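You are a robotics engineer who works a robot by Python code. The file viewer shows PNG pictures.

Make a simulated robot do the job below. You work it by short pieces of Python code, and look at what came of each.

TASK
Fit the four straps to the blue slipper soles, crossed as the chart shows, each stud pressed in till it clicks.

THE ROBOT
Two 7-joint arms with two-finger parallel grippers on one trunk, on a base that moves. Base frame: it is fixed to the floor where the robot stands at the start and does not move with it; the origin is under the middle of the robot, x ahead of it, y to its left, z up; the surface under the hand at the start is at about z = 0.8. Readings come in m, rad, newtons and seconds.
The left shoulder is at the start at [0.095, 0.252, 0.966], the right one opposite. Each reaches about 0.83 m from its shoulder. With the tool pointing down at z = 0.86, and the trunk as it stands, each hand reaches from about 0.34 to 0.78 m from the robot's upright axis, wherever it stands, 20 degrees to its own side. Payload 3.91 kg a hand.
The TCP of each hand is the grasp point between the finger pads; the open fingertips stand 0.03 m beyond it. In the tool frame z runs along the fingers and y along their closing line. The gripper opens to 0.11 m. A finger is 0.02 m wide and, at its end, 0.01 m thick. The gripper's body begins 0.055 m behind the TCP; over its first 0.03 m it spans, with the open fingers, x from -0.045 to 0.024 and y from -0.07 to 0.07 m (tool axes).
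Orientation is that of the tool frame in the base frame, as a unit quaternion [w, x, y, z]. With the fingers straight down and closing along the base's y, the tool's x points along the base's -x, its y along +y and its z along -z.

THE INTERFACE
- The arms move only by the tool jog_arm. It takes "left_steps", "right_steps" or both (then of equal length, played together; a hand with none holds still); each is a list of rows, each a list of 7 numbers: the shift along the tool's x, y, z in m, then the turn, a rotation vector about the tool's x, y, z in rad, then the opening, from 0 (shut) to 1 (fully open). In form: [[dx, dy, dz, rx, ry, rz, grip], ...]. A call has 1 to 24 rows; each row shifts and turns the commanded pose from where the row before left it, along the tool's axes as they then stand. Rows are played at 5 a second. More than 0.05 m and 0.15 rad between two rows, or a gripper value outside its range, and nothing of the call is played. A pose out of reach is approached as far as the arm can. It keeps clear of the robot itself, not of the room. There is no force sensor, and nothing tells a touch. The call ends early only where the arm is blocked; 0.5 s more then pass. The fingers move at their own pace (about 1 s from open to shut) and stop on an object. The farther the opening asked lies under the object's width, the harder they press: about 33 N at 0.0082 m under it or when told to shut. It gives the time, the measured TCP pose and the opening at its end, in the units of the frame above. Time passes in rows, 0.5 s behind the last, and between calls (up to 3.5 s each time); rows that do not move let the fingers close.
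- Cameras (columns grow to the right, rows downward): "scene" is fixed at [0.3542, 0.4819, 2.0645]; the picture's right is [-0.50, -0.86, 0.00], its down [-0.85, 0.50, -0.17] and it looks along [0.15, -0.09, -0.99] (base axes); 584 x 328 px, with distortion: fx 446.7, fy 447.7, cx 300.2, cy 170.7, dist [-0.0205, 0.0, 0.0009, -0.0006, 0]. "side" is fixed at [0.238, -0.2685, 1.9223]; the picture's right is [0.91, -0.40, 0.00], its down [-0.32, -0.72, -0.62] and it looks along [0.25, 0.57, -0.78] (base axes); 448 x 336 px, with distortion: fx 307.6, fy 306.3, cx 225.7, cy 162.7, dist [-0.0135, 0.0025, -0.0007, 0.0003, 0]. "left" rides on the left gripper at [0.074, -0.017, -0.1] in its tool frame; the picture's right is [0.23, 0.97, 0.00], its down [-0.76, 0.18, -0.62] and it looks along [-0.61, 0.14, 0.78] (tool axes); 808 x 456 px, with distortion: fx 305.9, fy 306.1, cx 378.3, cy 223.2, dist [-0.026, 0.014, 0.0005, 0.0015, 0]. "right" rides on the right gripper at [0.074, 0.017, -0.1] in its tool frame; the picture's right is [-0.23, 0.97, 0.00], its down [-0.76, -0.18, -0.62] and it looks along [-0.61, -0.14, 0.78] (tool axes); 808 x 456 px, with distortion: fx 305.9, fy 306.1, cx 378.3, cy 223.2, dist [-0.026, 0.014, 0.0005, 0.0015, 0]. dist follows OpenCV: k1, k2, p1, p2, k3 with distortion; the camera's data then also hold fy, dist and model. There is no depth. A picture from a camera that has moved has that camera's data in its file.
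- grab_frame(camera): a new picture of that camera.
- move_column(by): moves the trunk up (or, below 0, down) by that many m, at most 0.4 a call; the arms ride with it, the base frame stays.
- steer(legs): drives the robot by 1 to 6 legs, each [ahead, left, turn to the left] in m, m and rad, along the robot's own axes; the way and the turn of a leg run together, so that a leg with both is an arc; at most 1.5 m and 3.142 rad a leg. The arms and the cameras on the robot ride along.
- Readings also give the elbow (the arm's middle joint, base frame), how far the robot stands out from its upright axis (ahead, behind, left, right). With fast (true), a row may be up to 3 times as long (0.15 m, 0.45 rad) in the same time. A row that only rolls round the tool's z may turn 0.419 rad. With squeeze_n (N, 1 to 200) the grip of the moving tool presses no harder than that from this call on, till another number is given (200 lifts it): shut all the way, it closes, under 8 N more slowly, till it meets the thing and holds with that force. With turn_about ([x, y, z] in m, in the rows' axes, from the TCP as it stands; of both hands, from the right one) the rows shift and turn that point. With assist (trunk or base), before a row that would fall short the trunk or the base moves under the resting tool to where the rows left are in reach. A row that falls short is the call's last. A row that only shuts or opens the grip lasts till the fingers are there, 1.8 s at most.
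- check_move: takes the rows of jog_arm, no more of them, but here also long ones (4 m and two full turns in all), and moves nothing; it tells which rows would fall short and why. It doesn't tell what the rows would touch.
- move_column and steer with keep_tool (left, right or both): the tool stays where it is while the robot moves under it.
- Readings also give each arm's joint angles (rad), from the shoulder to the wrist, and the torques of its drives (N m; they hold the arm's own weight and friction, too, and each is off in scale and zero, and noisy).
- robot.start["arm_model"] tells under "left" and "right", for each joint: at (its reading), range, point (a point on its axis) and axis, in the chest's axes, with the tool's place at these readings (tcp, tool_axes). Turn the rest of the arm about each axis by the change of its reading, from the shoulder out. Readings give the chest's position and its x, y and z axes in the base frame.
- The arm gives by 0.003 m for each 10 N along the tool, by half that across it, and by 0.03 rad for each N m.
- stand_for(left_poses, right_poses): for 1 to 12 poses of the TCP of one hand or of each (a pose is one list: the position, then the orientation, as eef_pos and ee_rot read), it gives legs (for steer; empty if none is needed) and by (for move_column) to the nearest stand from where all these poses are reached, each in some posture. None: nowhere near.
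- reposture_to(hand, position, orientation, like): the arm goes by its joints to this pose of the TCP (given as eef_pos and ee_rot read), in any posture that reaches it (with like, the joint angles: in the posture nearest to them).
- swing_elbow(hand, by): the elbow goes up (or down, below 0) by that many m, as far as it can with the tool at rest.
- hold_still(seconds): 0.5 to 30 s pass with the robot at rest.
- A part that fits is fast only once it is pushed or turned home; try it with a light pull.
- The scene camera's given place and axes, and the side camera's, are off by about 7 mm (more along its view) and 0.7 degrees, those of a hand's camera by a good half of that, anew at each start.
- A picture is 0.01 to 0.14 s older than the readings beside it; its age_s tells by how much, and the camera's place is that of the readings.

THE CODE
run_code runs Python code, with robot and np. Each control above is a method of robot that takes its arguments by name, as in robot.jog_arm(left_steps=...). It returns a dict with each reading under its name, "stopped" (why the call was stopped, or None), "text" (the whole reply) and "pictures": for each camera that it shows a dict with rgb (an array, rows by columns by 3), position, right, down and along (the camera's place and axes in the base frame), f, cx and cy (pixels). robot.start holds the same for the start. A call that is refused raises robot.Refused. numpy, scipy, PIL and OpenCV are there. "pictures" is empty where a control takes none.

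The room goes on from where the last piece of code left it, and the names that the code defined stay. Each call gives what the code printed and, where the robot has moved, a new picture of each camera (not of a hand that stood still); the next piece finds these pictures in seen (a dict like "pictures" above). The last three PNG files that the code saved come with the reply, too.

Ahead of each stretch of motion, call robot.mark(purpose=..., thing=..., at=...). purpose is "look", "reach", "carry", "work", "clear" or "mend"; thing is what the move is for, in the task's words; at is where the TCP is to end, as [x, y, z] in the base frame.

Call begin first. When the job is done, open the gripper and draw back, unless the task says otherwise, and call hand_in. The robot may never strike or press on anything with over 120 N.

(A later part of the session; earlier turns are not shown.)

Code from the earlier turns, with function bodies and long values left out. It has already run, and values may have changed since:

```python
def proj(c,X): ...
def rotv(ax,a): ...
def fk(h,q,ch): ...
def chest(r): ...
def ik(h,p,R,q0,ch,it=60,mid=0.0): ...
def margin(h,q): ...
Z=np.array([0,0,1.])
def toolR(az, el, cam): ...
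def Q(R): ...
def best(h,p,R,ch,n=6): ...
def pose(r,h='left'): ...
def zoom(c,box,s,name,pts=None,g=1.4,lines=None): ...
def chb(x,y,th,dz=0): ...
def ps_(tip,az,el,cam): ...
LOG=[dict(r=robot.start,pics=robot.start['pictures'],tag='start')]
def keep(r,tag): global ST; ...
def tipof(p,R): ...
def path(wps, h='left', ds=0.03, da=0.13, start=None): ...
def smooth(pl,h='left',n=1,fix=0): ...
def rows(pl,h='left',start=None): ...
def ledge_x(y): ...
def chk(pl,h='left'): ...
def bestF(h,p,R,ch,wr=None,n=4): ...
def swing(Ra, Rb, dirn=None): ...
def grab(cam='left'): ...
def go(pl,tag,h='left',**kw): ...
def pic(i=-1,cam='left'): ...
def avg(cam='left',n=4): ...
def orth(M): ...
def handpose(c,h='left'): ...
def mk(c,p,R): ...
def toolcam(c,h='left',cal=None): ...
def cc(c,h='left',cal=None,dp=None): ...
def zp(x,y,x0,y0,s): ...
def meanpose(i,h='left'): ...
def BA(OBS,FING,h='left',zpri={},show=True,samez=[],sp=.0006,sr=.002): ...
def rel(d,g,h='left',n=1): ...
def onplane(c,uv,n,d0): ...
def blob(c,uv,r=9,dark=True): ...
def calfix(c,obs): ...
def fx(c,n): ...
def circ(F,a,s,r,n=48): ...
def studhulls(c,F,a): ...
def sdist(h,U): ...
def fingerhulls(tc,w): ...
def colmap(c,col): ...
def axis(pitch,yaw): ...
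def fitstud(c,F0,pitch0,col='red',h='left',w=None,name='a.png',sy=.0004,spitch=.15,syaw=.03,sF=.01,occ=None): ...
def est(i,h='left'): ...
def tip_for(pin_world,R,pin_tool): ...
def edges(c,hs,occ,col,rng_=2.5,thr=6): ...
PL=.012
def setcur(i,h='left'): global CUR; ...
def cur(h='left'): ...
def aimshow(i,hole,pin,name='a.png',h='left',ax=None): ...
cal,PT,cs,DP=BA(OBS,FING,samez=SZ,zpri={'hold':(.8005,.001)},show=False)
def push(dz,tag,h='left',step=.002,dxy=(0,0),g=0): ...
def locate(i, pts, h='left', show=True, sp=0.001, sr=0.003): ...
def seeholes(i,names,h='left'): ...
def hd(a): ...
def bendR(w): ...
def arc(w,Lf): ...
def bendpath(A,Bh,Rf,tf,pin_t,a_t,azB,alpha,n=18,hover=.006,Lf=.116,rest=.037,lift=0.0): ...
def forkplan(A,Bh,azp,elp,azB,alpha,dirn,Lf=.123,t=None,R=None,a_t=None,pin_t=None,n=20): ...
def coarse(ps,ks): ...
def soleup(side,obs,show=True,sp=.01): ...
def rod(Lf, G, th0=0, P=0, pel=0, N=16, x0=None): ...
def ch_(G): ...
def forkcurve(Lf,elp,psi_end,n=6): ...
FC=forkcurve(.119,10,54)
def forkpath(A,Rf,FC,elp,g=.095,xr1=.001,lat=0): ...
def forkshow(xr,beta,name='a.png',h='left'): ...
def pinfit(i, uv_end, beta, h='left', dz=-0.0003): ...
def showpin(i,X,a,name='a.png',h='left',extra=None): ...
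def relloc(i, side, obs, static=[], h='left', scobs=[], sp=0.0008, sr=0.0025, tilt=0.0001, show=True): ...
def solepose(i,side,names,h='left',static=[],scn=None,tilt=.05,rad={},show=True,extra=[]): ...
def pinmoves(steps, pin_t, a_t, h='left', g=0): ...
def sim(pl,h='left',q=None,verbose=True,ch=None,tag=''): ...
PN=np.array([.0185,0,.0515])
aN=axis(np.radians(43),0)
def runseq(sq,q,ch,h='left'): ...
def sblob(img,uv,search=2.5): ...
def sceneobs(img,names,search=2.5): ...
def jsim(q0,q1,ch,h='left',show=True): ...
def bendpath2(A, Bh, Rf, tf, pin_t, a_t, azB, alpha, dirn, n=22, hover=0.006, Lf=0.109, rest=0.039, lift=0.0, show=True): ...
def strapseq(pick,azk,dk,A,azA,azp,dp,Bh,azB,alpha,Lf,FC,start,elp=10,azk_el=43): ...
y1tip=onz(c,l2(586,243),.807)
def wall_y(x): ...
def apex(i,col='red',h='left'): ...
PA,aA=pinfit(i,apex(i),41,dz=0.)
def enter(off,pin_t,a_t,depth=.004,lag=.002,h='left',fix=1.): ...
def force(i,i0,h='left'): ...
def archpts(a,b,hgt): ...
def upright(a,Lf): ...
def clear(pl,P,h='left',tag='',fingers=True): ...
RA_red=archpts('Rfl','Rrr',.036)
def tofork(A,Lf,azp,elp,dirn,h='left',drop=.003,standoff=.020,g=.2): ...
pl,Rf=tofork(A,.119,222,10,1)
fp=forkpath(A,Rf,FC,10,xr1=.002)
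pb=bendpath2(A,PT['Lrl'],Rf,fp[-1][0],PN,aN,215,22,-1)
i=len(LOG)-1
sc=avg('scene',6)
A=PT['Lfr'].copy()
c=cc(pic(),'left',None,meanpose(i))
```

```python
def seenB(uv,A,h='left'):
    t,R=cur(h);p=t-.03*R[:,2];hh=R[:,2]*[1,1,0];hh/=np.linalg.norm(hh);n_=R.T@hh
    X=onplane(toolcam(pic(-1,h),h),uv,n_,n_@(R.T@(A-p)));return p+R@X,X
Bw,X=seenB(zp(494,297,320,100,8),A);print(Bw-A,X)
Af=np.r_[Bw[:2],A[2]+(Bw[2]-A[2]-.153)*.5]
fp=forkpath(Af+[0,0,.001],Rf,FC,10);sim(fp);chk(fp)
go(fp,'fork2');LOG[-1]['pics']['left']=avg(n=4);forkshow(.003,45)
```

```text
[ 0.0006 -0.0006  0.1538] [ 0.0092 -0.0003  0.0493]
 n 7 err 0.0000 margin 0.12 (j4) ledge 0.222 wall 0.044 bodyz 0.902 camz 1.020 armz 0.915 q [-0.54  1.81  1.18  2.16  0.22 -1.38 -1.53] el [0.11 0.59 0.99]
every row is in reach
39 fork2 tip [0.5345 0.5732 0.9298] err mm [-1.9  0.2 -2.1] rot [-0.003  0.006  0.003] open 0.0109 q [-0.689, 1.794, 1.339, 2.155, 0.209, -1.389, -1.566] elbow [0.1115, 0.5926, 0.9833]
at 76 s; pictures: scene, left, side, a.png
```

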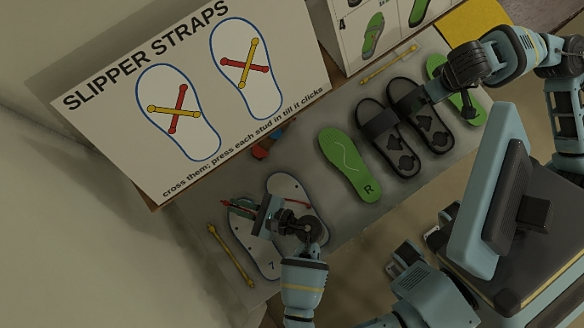

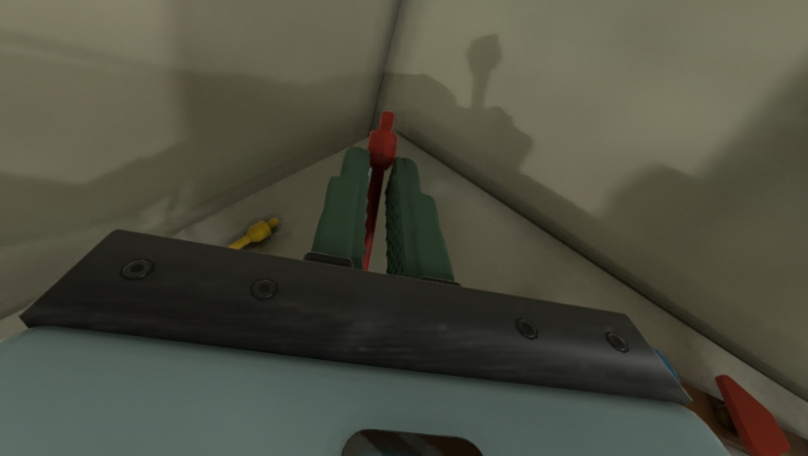

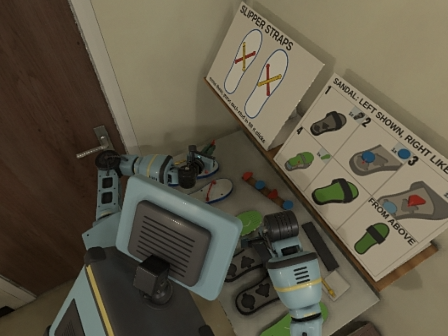

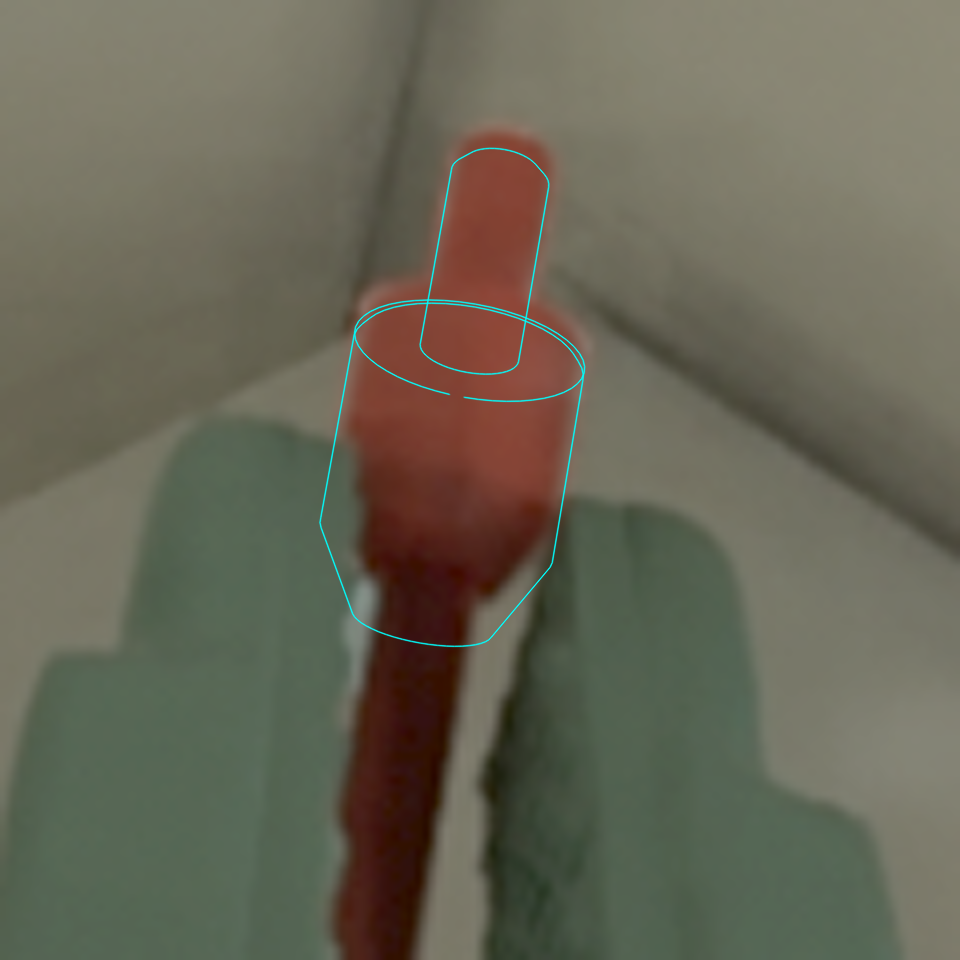

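```python
pl=rel([0,0,.002],.095);pl.append((pl[0][0],pl[0][1],0.));go(pl,'closeB2');LOG[-1]['pics']['left']=avg(n=6);i=len(LOG)-1
PB,aB=pinfit(i,apex(i),42);print(PB);showpin(i,PB,aB)
sc=avg('scene',6);soleup('L',sceneobs(sc,['Lrl']),sp=.001)
t,R=cur();pb=bendpath2(PT['Lfr'],PT['Lrl'],R,t,PB,aB,217,22,-1,hover=.006);sim(pb);chk(pb);clear(pb,RA_red)
for x in pb[::3]:print(x[0],x[0]-.03*x[1][:,2]+x[1]@PB,x[1]@aB)
```

```text
40 closeB2 tip [0.535  0.5733 0.9327] err mm [0.4 0.1 0.6] rot [-0.002 -0.006 -0.003] open 0.0053 q [-0.684, 1.794, 1.34, 2.155, 0.215, -1.388, -1.566] elbow [0.1162, 0.5931, 0.983]
[0.0196 0.0001 0.0517]
sole L [ 0.001  -0.0012  0.0027] [-0.   0.1]
twist [-7, -9, 23, 16] offsets [0.0056 0.0048 0.0016] [-0.0014  0.0012  0.0104] roll -2.74
 n 22 err 0.0000 margin 0.30 (j4) ledge 0.208 wall 0.037 bodyz 0.873 camz 0.881 armz 0.923 q [-0.42  1.71  1.2   2.16  0.95 -1.68  1.02] el [0.08 0.6  0.99]
every row is in reach
 clear {'body': (0.067, 21), 'top': (0.06, 0), 'cam': (0.115, 21), 'wrist': (0.07, 0), 'finger': (0.094, 0)}
[0.5317 0.5786 0.9317] [0.5487 0.5974 0.9462] [0.5795 0.648  0.4943]
[0.5196 0.5938 0.9253] [0.5316 0.6185 0.9355] [0.4074 0.8461 0.3437]
[0.5059 0.606  0.9153] [0.5123 0.6343 0.919 ] [0.218  0.968  0.1247]
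[0.4908 0.6138 0.9026] [0.4917 0.6427 0.8988] [ 0.0298  0.9907 -0.1326]
[0.4653 0.614  0.8885] [0.4613 0.6407 0.8771] [-0.1343  0.9094 -0.3937]
[0.438  0.6019 0.8745] [0.4306 0.6235 0.8563] [-0.2512  0.7375 -0.6269]
[0.4258 0.5891 0.8617] [0.4169 0.6039 0.8381] [-0.3021  0.5048 -0.8087]
[0.4255 0.5833 0.8511] [0.4173 0.5907 0.824 ] [-0.2775  0.2516 -0.9272]
at 77 s; pictures: scene, left, side, a.png
```

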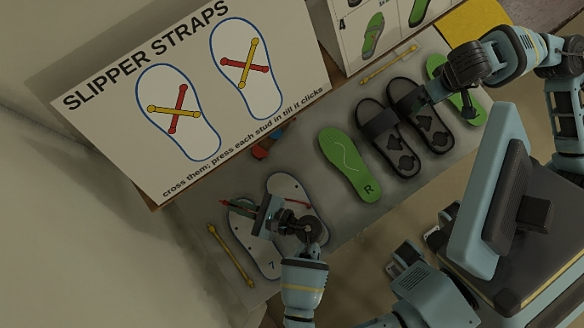

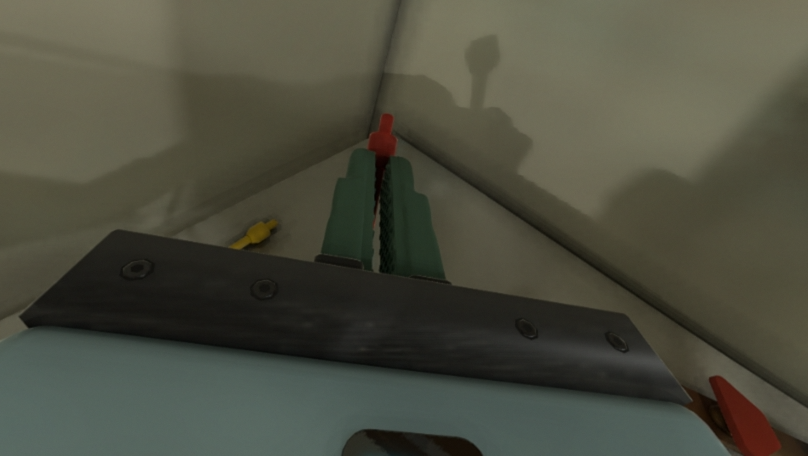

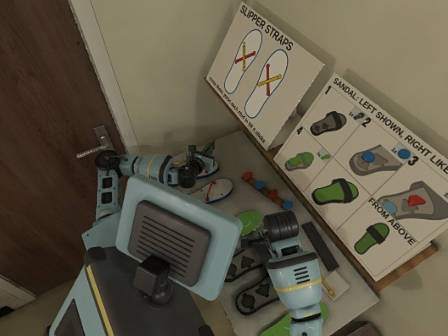

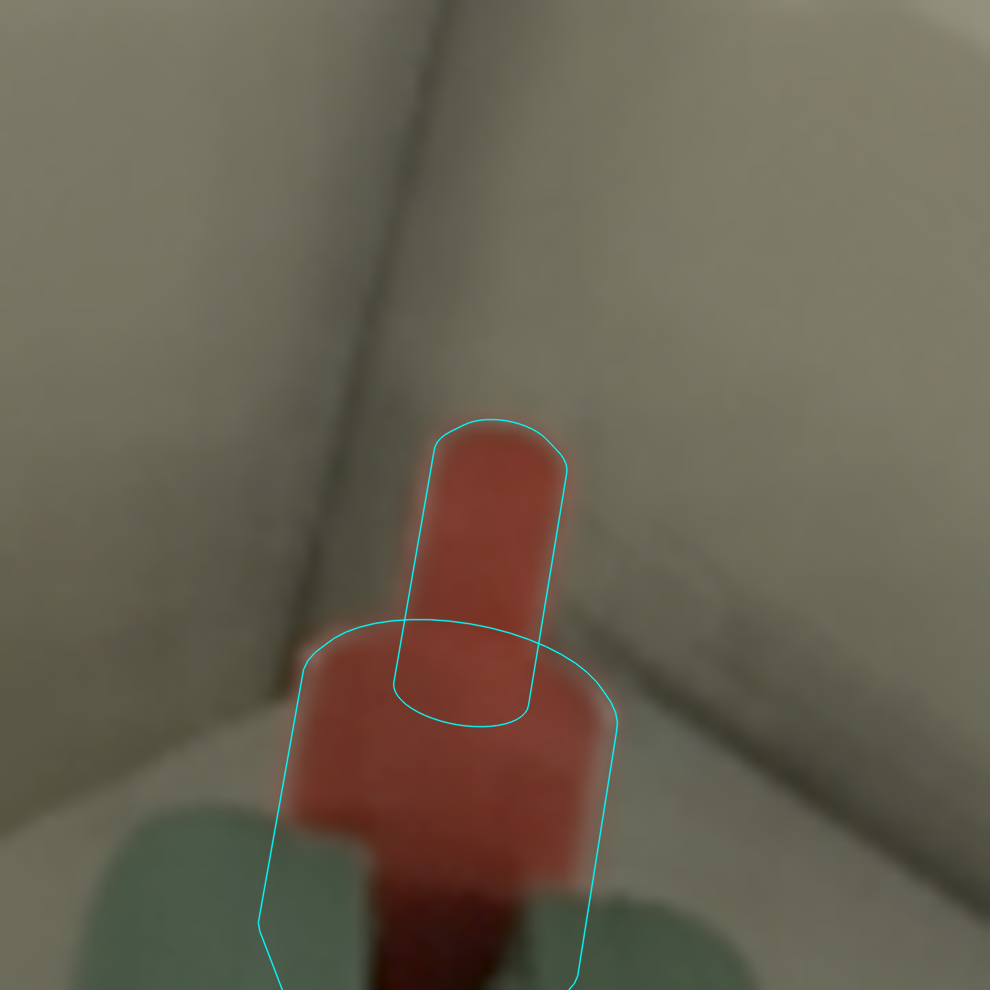

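```python
robot.mark(purpose='carry',thing='second stud of the red strap to the left sole, rear outer hole',at=list(pb[-1][0]-.03*pb[-1][1][:,2]))
go(pb,'bend2');LOG[-1]['pics']['left']=avg(n=6);i=len(LOG)-1;iFree=i
PB,aB=pinfit(i,apex(i),42);print(PB)
print(showpin(i,PB,aB,extra=proj(cc(pic(),'left',None,meanpose(i)),[PT['Lrl']])))
sc=avg('scene',6);zoom(sc,(200,180,310,290),9,'b.png',g=1.6)
```

```text
41 bend2 tip [0.4257 0.5831 0.8506] err mm [ 0.1 -0.2 -0.4] rot [ 0.005 -0.003  0.001] open 0.0053 q [-0.75, 1.703, 1.552, 2.164, 0.915, -1.714, 0.991] elbow [0.0834, 0.5962, 0.9743]
[0.0195 0.0003 0.0517]
(342, 75)
at 82 s; pictures: scene, left, side, a.png, b.png
```

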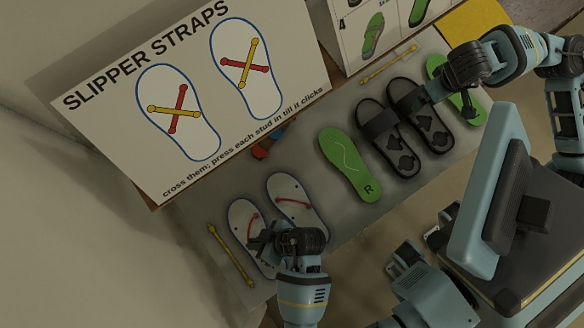

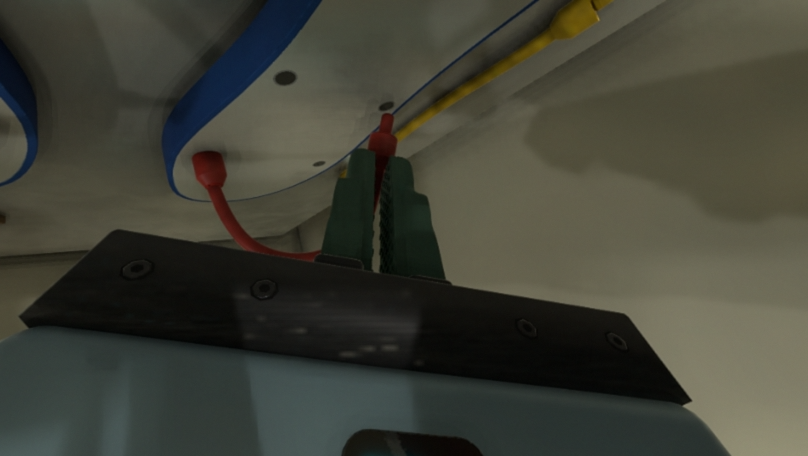

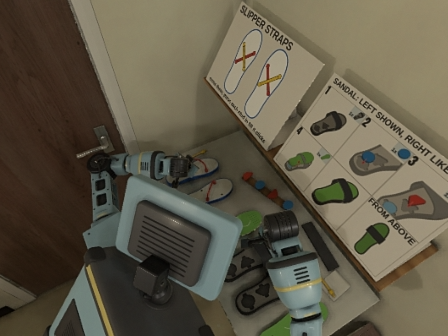

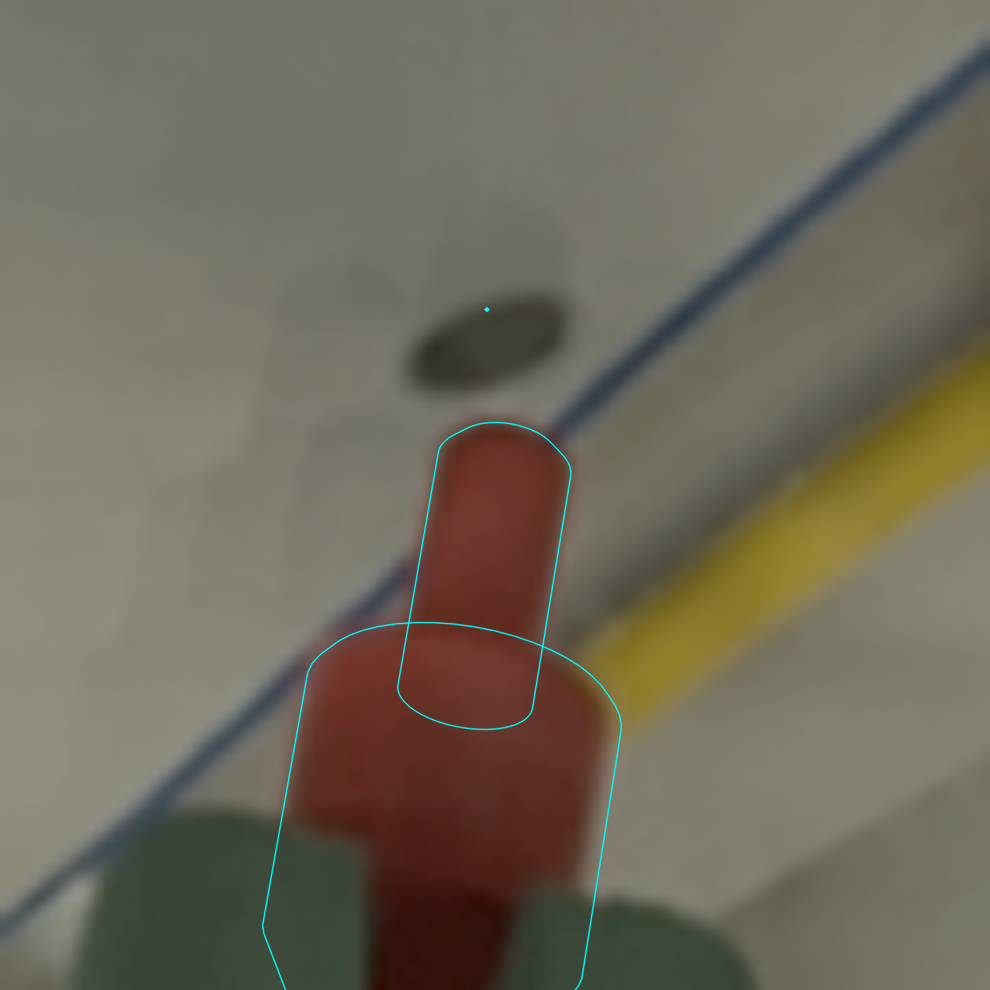

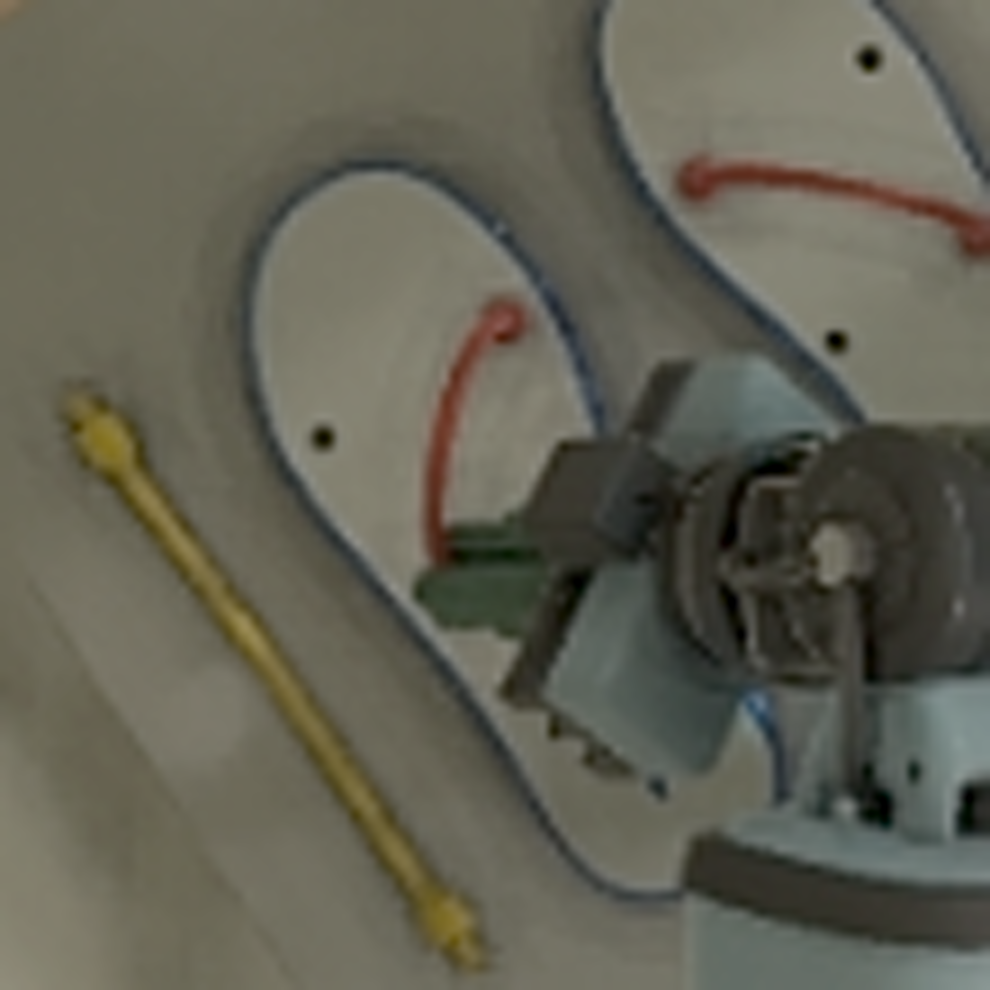

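```python
ob=[('Lrl',blob(pic(i),(386,106),9),.3),('Lrr',blob(pic(i),(285.5,78),15),.3),('Lfl',blob(pic(i),(319,164),8),.4)]
p,R=relloc(i,'L',ob,[],scobs=sceneobs(sc,['Lfl']),tilt=.05);off=p+R@PB-PT['Lrl'];print(off,R@aB)
```

```text
sole [ 0.002   0.0004  0.0218 -0.0666 -0.0092  0.0027] hand [-0.4 -0.  -0.4  0.1  0.4  0.1] res [ 0.1  0.1 -0.  -0.1  0.1 -0.1 -0.2 -0.3]
[ 0.     -0.0008  0.0056] [-0.2762  0.256  -0.9264]
at 82 s; pictures: none, as the robot has not moved
```

```python
robot.mark(purpose='work',thing='second stud of the red strap into the left sole, rear outer hole',at=list(p+[0,0,-.018]))
pl=pinmoves([([.0003,.0004,-.0034],0),([0,.0008,-.0056],0),([-.0004,.0012,-.0076],0),([-.0005,.0013,-.0095],.08),([-.0005,.0013,-.0114],.2)],PB,aB)
go(pl,'inB2');LOG[-1]['pics']['left']=avg(n=6);i=len(LOG)-1;print(force(i,iFree))
x0,y0=showpin(i,PB,aB,extra=proj(cc(pic(),'left',None,meanpose(i)),[PT['Lrl']]))
```

```text
42 inB2 tip [0.4232 0.5851 0.8419] err mm [-0.7 -0.6  1.5] rot [ 0.    -0.005 -0.001] open 0.0053 q [-0.756, 1.649, 1.541, 2.18, 0.92, -1.621, 1.023] elbow [0.0662, 0.595, 0.972]
[-0.5  3.1 -7.6]
at 83 s; pictures: scene, left, side, a.png
```

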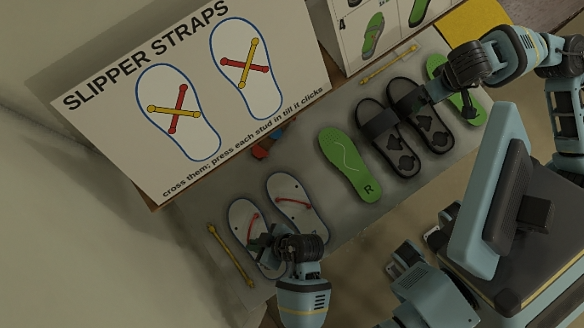

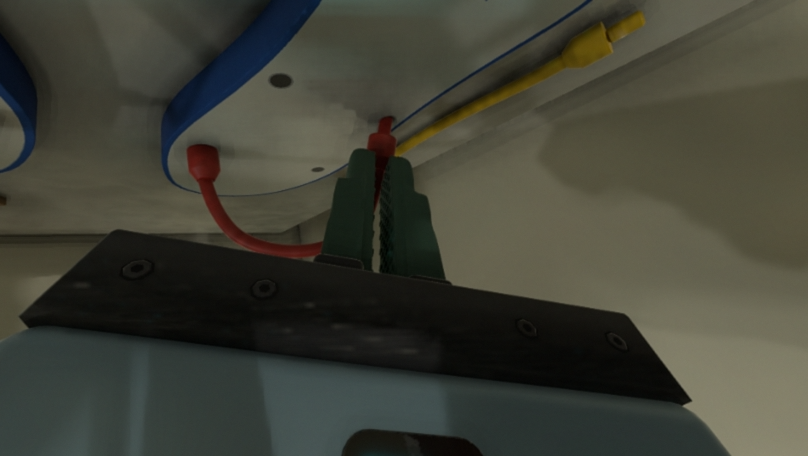

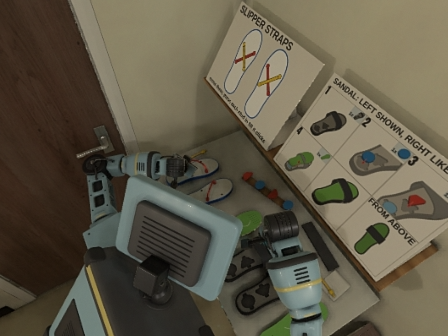

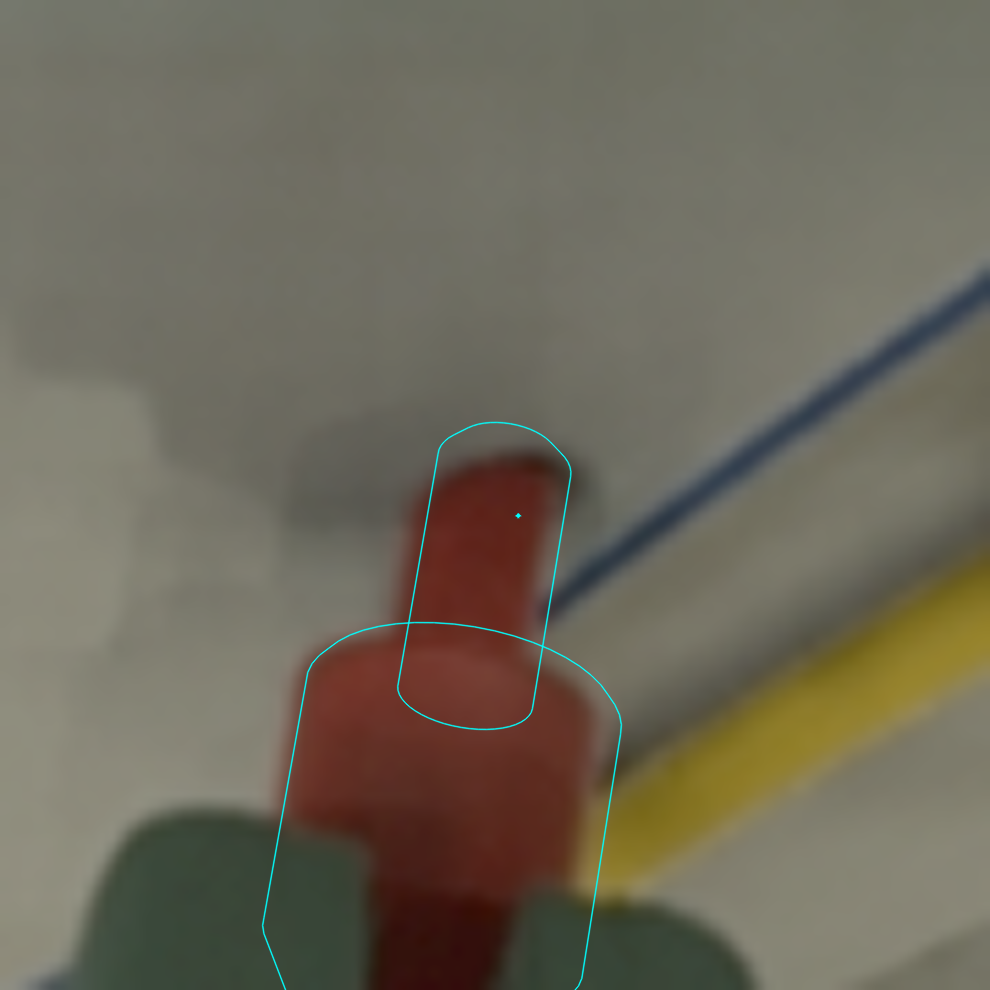

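```python
pl=pinmoves([([.0001*k,-.0001*k,-.0016*k],k/5) for k in range(1,6)],PB,aB);sim(pl)
go(pl,'inB2b');LOG[-1]['pics']['left']=avg(n=6);i=len(LOG)-1;print(force(i,iFree))
x0,y0=showpin(i,PB,aB,extra=proj(cc(pic(),'left',None,meanpose(i)),[PT['Lrl']]))
```

```text
n 5 err 0.0000 margin 0.30 (j4) ledge 0.230 wall 0.035 bodyz 0.876 camz 0.865 armz 0.937 q [-0.62  1.47  1.41  2.21  0.99 -1.33  1.09] el [0.01 0.59 0.96]
43 inB2b tip [0.4178 0.5915 0.8396] err mm [-0.8  0.6  3.1] rot [ 0.01  -0.006 -0.003] open 0.0051 q [-0.735, 1.47, 1.529, 2.213, 0.99, -1.323, 1.086] elbow [0.0094, 0.5947, 0.963]
[  3.2   3.4 -15.5]
at 84 s; pictures: scene, left, side, a.png
```

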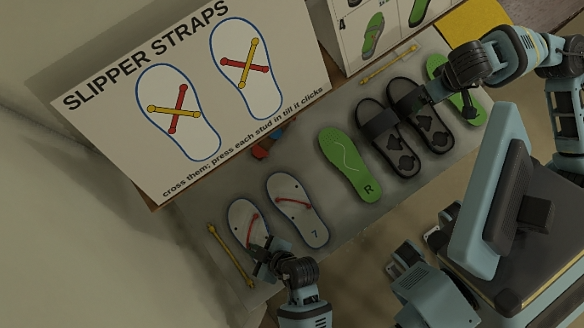

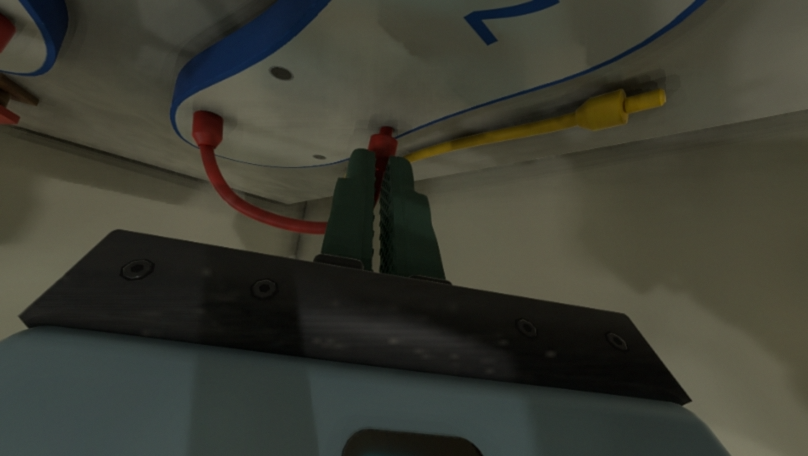

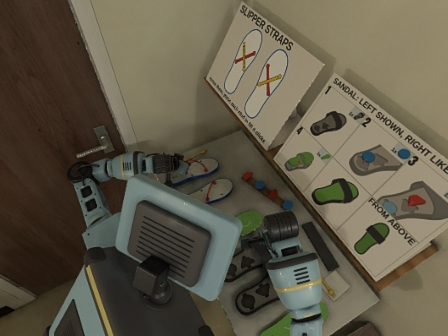

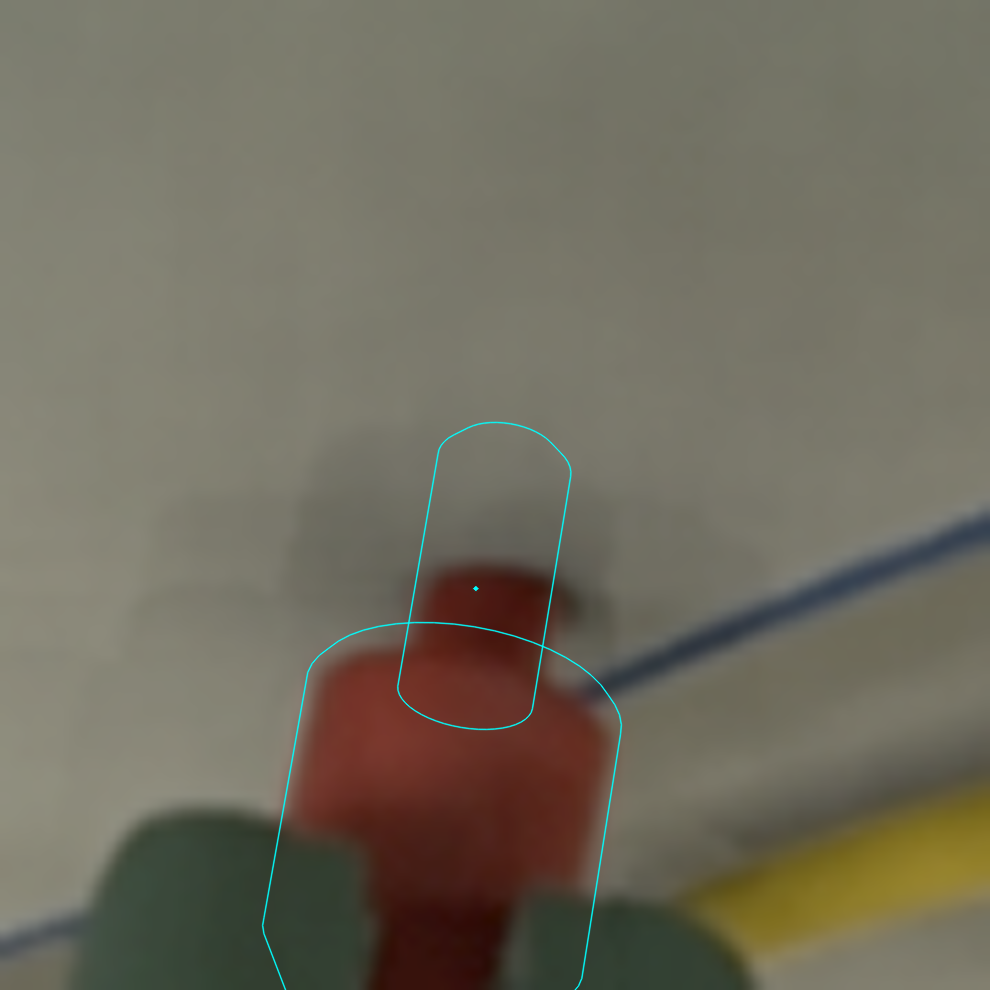

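```python
push(.013,'pressB2',step=.0026);i=len(LOG)-1;print(force(i,iFree))
x0,y0=showpin(i,PB,aB,extra=proj(cc(pic(),'left',None,meanpose(i)),[PT['Lrl']]))
p,R=solepose(i,'L',['Lrr','Lfl'],extra=[('Lrl',proj(toolcam(pic()),PB-PL*aB)[0],2)],tilt=.03);print(p+R@PB-PT['Lrl'],R@aB)
```

```text
44 pressB2 tip [0.4166 0.5903 0.8332] err mm [-1.2 -1.1  5.4] rot [ 0.008 -0.009 -0.   ] open 0.0051 q [-0.744, 1.463, 1.506, 2.225, 0.955, -1.3, 1.11] elbow [0.0058, 0.592, 0.9616]
torques [-1.61, 0.53, -1.24, -0.88, 1.74, -0.82, 0.1]
[  7.3   3.8 -27.9]
sole [ 0.0013 -0.0003  0.0184 -0.0129 -0.0129 -0.0004] hand [ 0.   0.   0.2  0.1 -0.   0. ] res [ 0.2  0.5 -0.  -0.   0.  -0. ]
[-0.0001 -0.0004 -0.0122] [ 0.0155  0.0175 -0.9997]
at 86 s; pictures: scene, left, side, a.png
```

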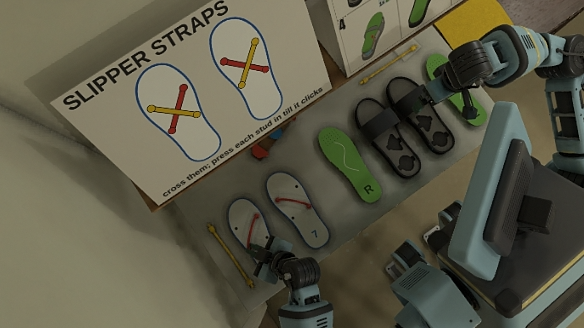

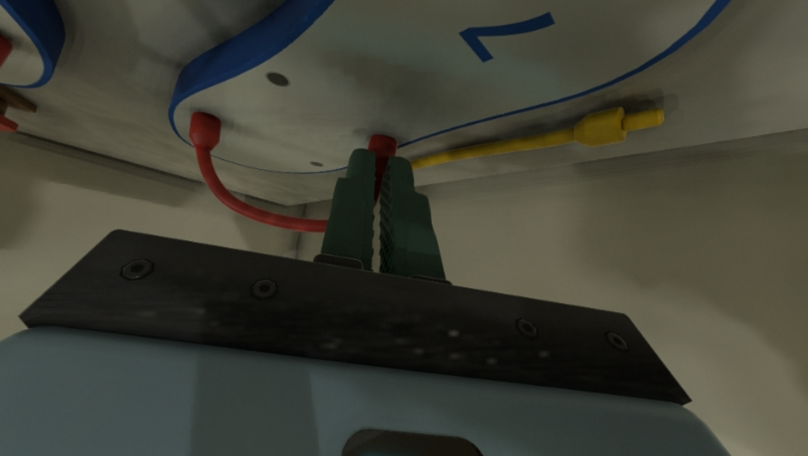

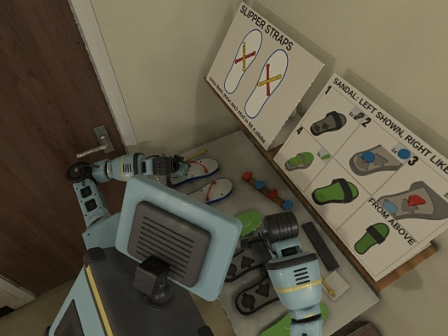

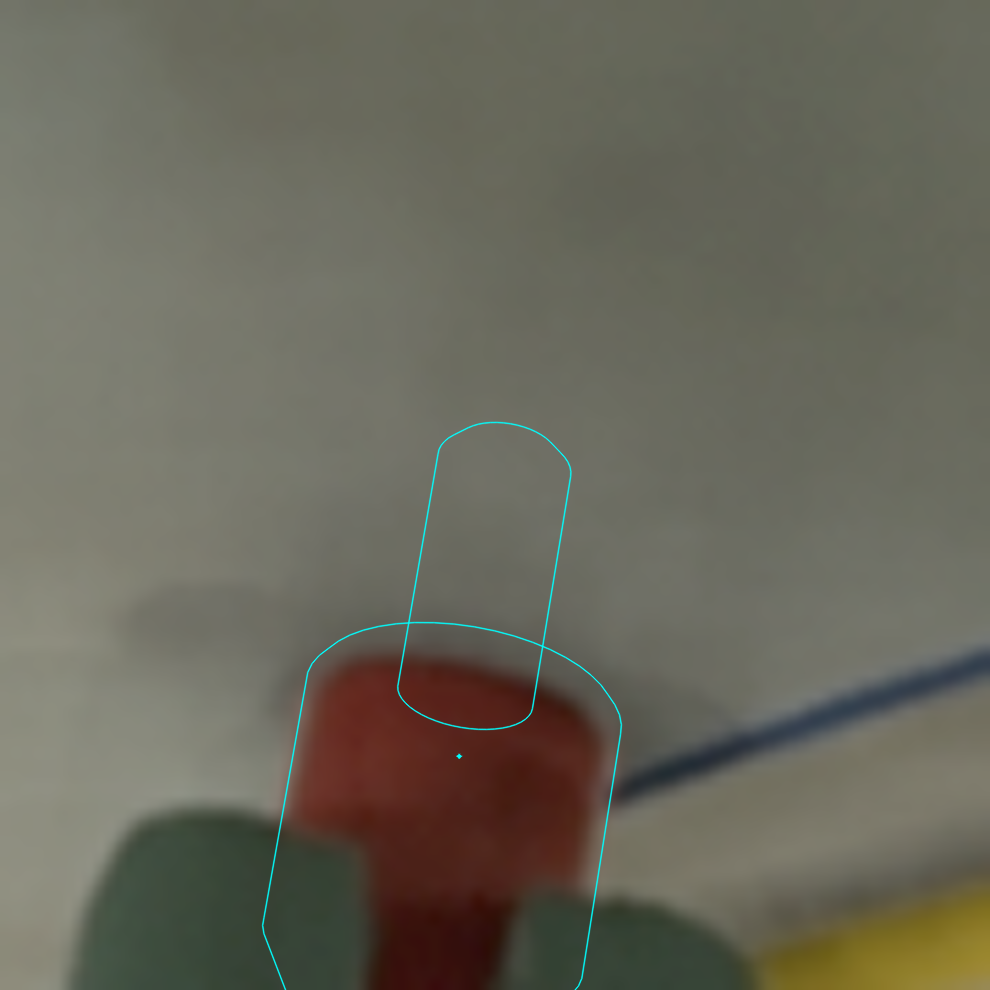

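```python
push(-.018,'pullB2',step=.005);i=len(LOG)-1;print(force(i,iFree))
x0,y0=showpin(i,PB,aB,extra=proj(cc(pic(),'left',None,meanpose(i)),[PT['Lrl']]))
```

```text
45 pullB2 tip [0.4181 0.5919 0.8384] err mm [  1.3   2.  -13.3] rot [-0.02   0.025  0.001] open 0.0054 q [-0.719, 1.478, 1.518, 2.199, 1.007, -1.335, 1.079] elbow [0.0095, 0.5933, 0.9627]
torques [8.2, 2.92, 8.56, -0.38, -0.68, 0.39, -0.02]
[ 4.4  0.8 -3.6]
at 87 s; pictures: scene, left, side, a.png
```

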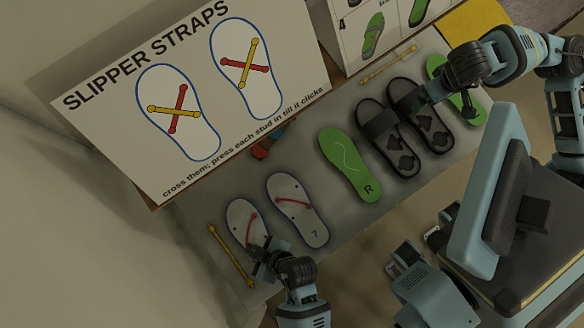

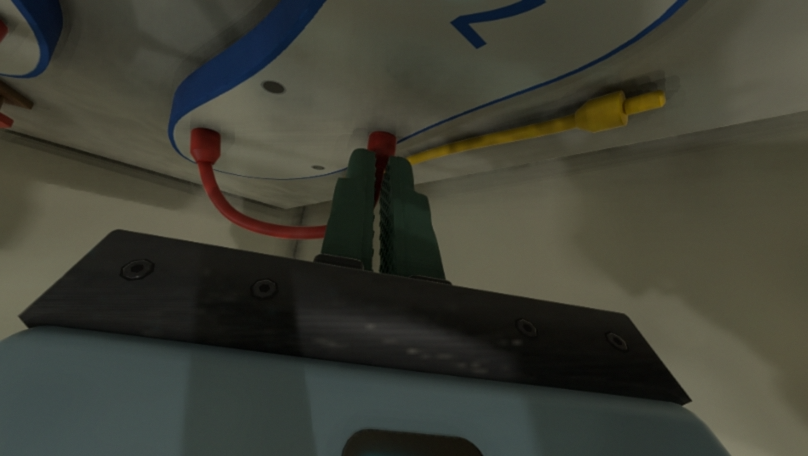

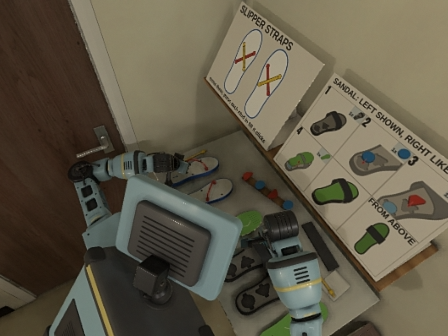

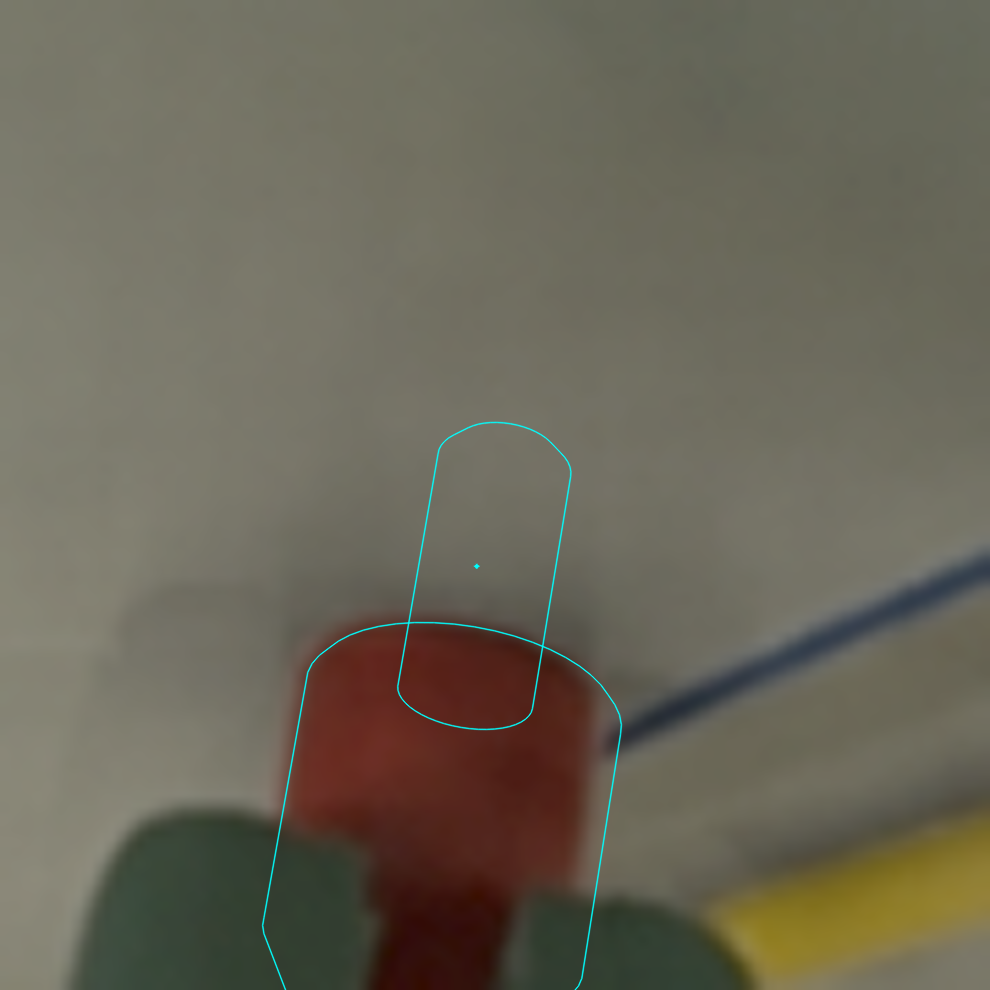

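```python
def release(h='left',drop=.004):
    t,R=cur(h);hh=R[:,2]*[1,1,0];hh/=np.linalg.norm(hh);t1=t-Z*drop
    return [(t1,R,0),(t1,R,.17),(t1-.012*hh+[0,0,.002],R,.17),(t1-.022*hh+[0,0,.014],R,.2),(t1-.026*hh+[0,0,.036],R,.22)]
LA_red=archpts('Lfr','Lrl',.036);RA_red=archpts('Rfl','Rrr',.036);ARCH=np.vstack([LA_red,RA_red])
rl=release();t,R=rl[-1][:2]
azy=186.9;Rk=toolR(azy,43,'up');tk=y1tip-.0287*hd(azy-180);tk[2]=.8085
Rm=toolR(205,45,'up');f,roll=swing(R,Rm,1);print(roll)
pl=path([(np.array([.42,.59,.915]),f(.3),.22),(np.array([.475,.625,.895]),f(.9),.22),(tk+[-.003,0,.03],Rk,.22)],start=(t,R),da=.145)
q=sim(rl);q=sim(pl,q=q);dn=path([(tk,Rk,.16)],start=pl[-1][:2],ds=.01);q=sim(dn,q=q);clear(pl,ARCH,tag='way');clear(dn,ARCH,tag='down')
chk(coarse([rl,pl,dn],[5,2,3]))
RA=toolR(170,47,'down');tA=tip_for(PT['Lfl']+[0,0,.006],RA,PN)
Rm2=toolR(198,47,'down');f,roll=swing(Rk,Rm2,-1);print(roll)
pa=path([(tk+[-.002,-.003,.035],Rk,0,.018),(np.array([.50,.63,.915]),f(.08),0),(np.array([.49,.59,.93]),f(.45),0),(np.array([.487,.59,.90]),f(.95),0),(tA+[0,0,.015],RA,0),(tA,RA,0,.008)],start=(tk,Rk),da=.145)
q=sim(pa,q=q);clear(pa,ARCH,tag='carry');clear([(tA-[0,0,.02],RA,0),(tA-[0,0,.018],RA,.2)],ARCH,tag='seat')
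chk(coarse([rl,pl,dn,pa],[5,4,3,3]))
```

```text
3.2917354528612885
 n 5 err 0.0000 margin 0.24 (j4) ledge 0.258 wall 0.035 bodyz 0.883 camz 0.865 armz 0.937 q [-0.54  1.45  1.48  2.28  1.08 -1.46  1.06] el [0.   0.59 0.96]
 n 26 err 0.0042 margin 0.02 (j7) ledge 0.201 wall 0.019 bodyz 0.864 camz 0.906 armz 0.924 q [-0.47  1.56  1.2   1.7   1.45 -0.83 -2.98] el [0.04 0.6  0.97]
 n 4 err 0.0039 margin 0.02 (j7) ledge 0.224 wall 0.019 bodyz 0.834 camz 0.948 armz 0.903 q [-0.57  1.57  1.2   1.69  1.45 -0.74 -2.98] el [0.04 0.6  0.96]
way clear {'body': (0.014, 25), 'top': (0.032, 24), 'cam': (0.118, 25), 'wrist': (0.081, 25), 'finger': (0.021, 11)}
down clear {'body': (-0.001, 3), 'top': (0.032, 3), 'cam': (0.093, 3), 'wrist': (0.057, 3), 'finger': (0.039, 3)}
every row is in reach
-3.278879341287074
 n 31 err 0.0032 margin 0.02 (j7) ledge 0.186 wall 0.021 bodyz 0.851 camz 0.878 armz 0.917 q [-0.3   1.53  1.12  1.75  1.71 -0.99 -0.2 ] el [0.03 0.6  0.96]
carry clear {'body': (0.006, 0), 'top': (0.034, 0), 'cam': (0.082, 30), 'wrist': (0.07, 0), 'finger': (0.013, 30)}
seat clear {'body': (0.025, 0), 'top': (0.03, 0), 'cam': (0.074, 0), 'wrist': (0.081, 0), 'finger': (-0.001, 1)}
every row is in reach
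at 87 s; pictures: scene, side
```

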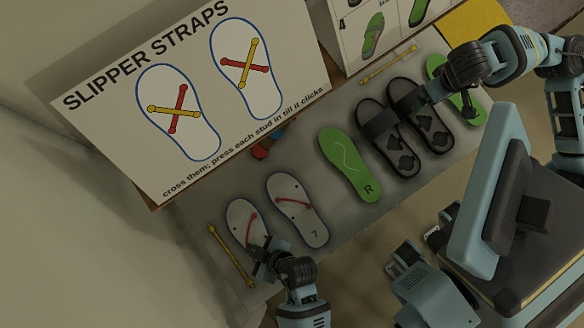

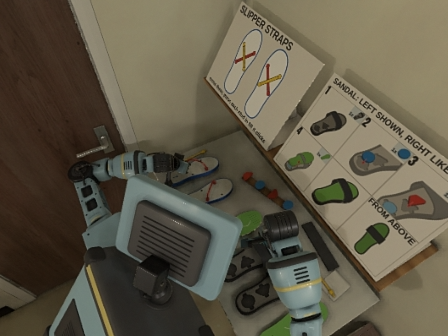

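```python
Rk=toolR(azy,47,'up');t,R=rl[-1][:2];f,roll=swing(R,toolR(203,47,'up'),1)
pl=path([(np.array([.42,.59,.915]),f(.3),.22),(np.array([.475,.625,.895]),f(.9),.22),(tk+[-.003,0,.03],Rk,.22)],start=(t,R),da=.148)
dn=path([(tk,Rk,.16)],start=pl[-1][:2],ds=.01);q=sim(rl);q=sim(pl,q=q);sim(dn,q=q);clear(pl,ARCH,tag='way');clear(dn,ARCH,tag='down');chk(coarse([rl,pl,dn],[5,2,3]))
robot.mark(purpose='clear',thing='red strap on the left sole',at=list(t-.03*R[:,2]))
go(rl+pl[:2],'relB2')
robot.mark(purpose='reach',thing='yellow strap beside the left sole',at=list(tk-.03*Rk[:,2]))
go(pl[2:],'pre3');LOG[-1]['pics']['left']=avg(n=4);i=len(LOG)-1
c=cc(pic(),'left',None,meanpose(i))
zoom(pic(),(320,90,450,220),8,'a.png',g=1.8,pts=proj(c,[y1tip,y1tip-.012*hd(6.9)]))
zoom(pic(i-1),(100,0,700,280),2.5,'b.png',g=1.7)
```

```text
n 5 err 0.0000 margin 0.24 (j4) ledge 0.258 wall 0.035 bodyz 0.883 camz 0.865 armz 0.937 q [-0.54  1.45  1.48  2.28  1.08 -1.46  1.06] el [0.   0.59 0.96]
 n 25 err 0.0057 margin 0.02 (j7) ledge 0.196 wall 0.019 bodyz 0.870 camz 0.906 armz 0.933 q [-0.32  1.6   1.06  1.67  1.48 -0.91 -2.98] el [0.05 0.6  0.97]
 n 4 err 0.0053 margin 0.02 (j7) ledge 0.209 wall 0.019 bodyz 0.840 camz 0.950 armz 0.914 q [ 0.35  1.68  0.22  1.66  1.55 -0.73 -2.98] el [0.05 0.6  1.  ]
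way clear {'body': (0.019, 24), 'top': (0.036, 23), 'cam': (0.122, 24), 'wrist': (0.086, 24), 'finger': (0.021, 12)}
down clear {'body': (0.004, 3), 'top': (0.034, 3), 'cam': (0.097, 3), 'wrist': (0.061, 3), 'finger': (0.042, 3)}
every row is in reach
46 relB2 tip [0.4022 0.5806 0.8847] err mm [-2.   0.3  0.9] rot [ 0.002 -0.002  0.005] open 0.0069 q [-0.62, 1.461, 1.59, 2.243, 1.108, -1.456, 0.752] elbow [0.0045, 0.5937, 0.9628]
47 pre3 tip [0.5017 0.6552 0.8376] err mm [-1.5 -2.7 -0.9] rot [ 0.002 -0.001  0.012] open 0.0237 q [0.312, 1.627, 0.391, 1.663, 1.534, -0.864, -3.005] elbow [0.0455, 0.5941, 0.9851]
at 96 s; pictures: scene, left, side, a.png, b.png
```

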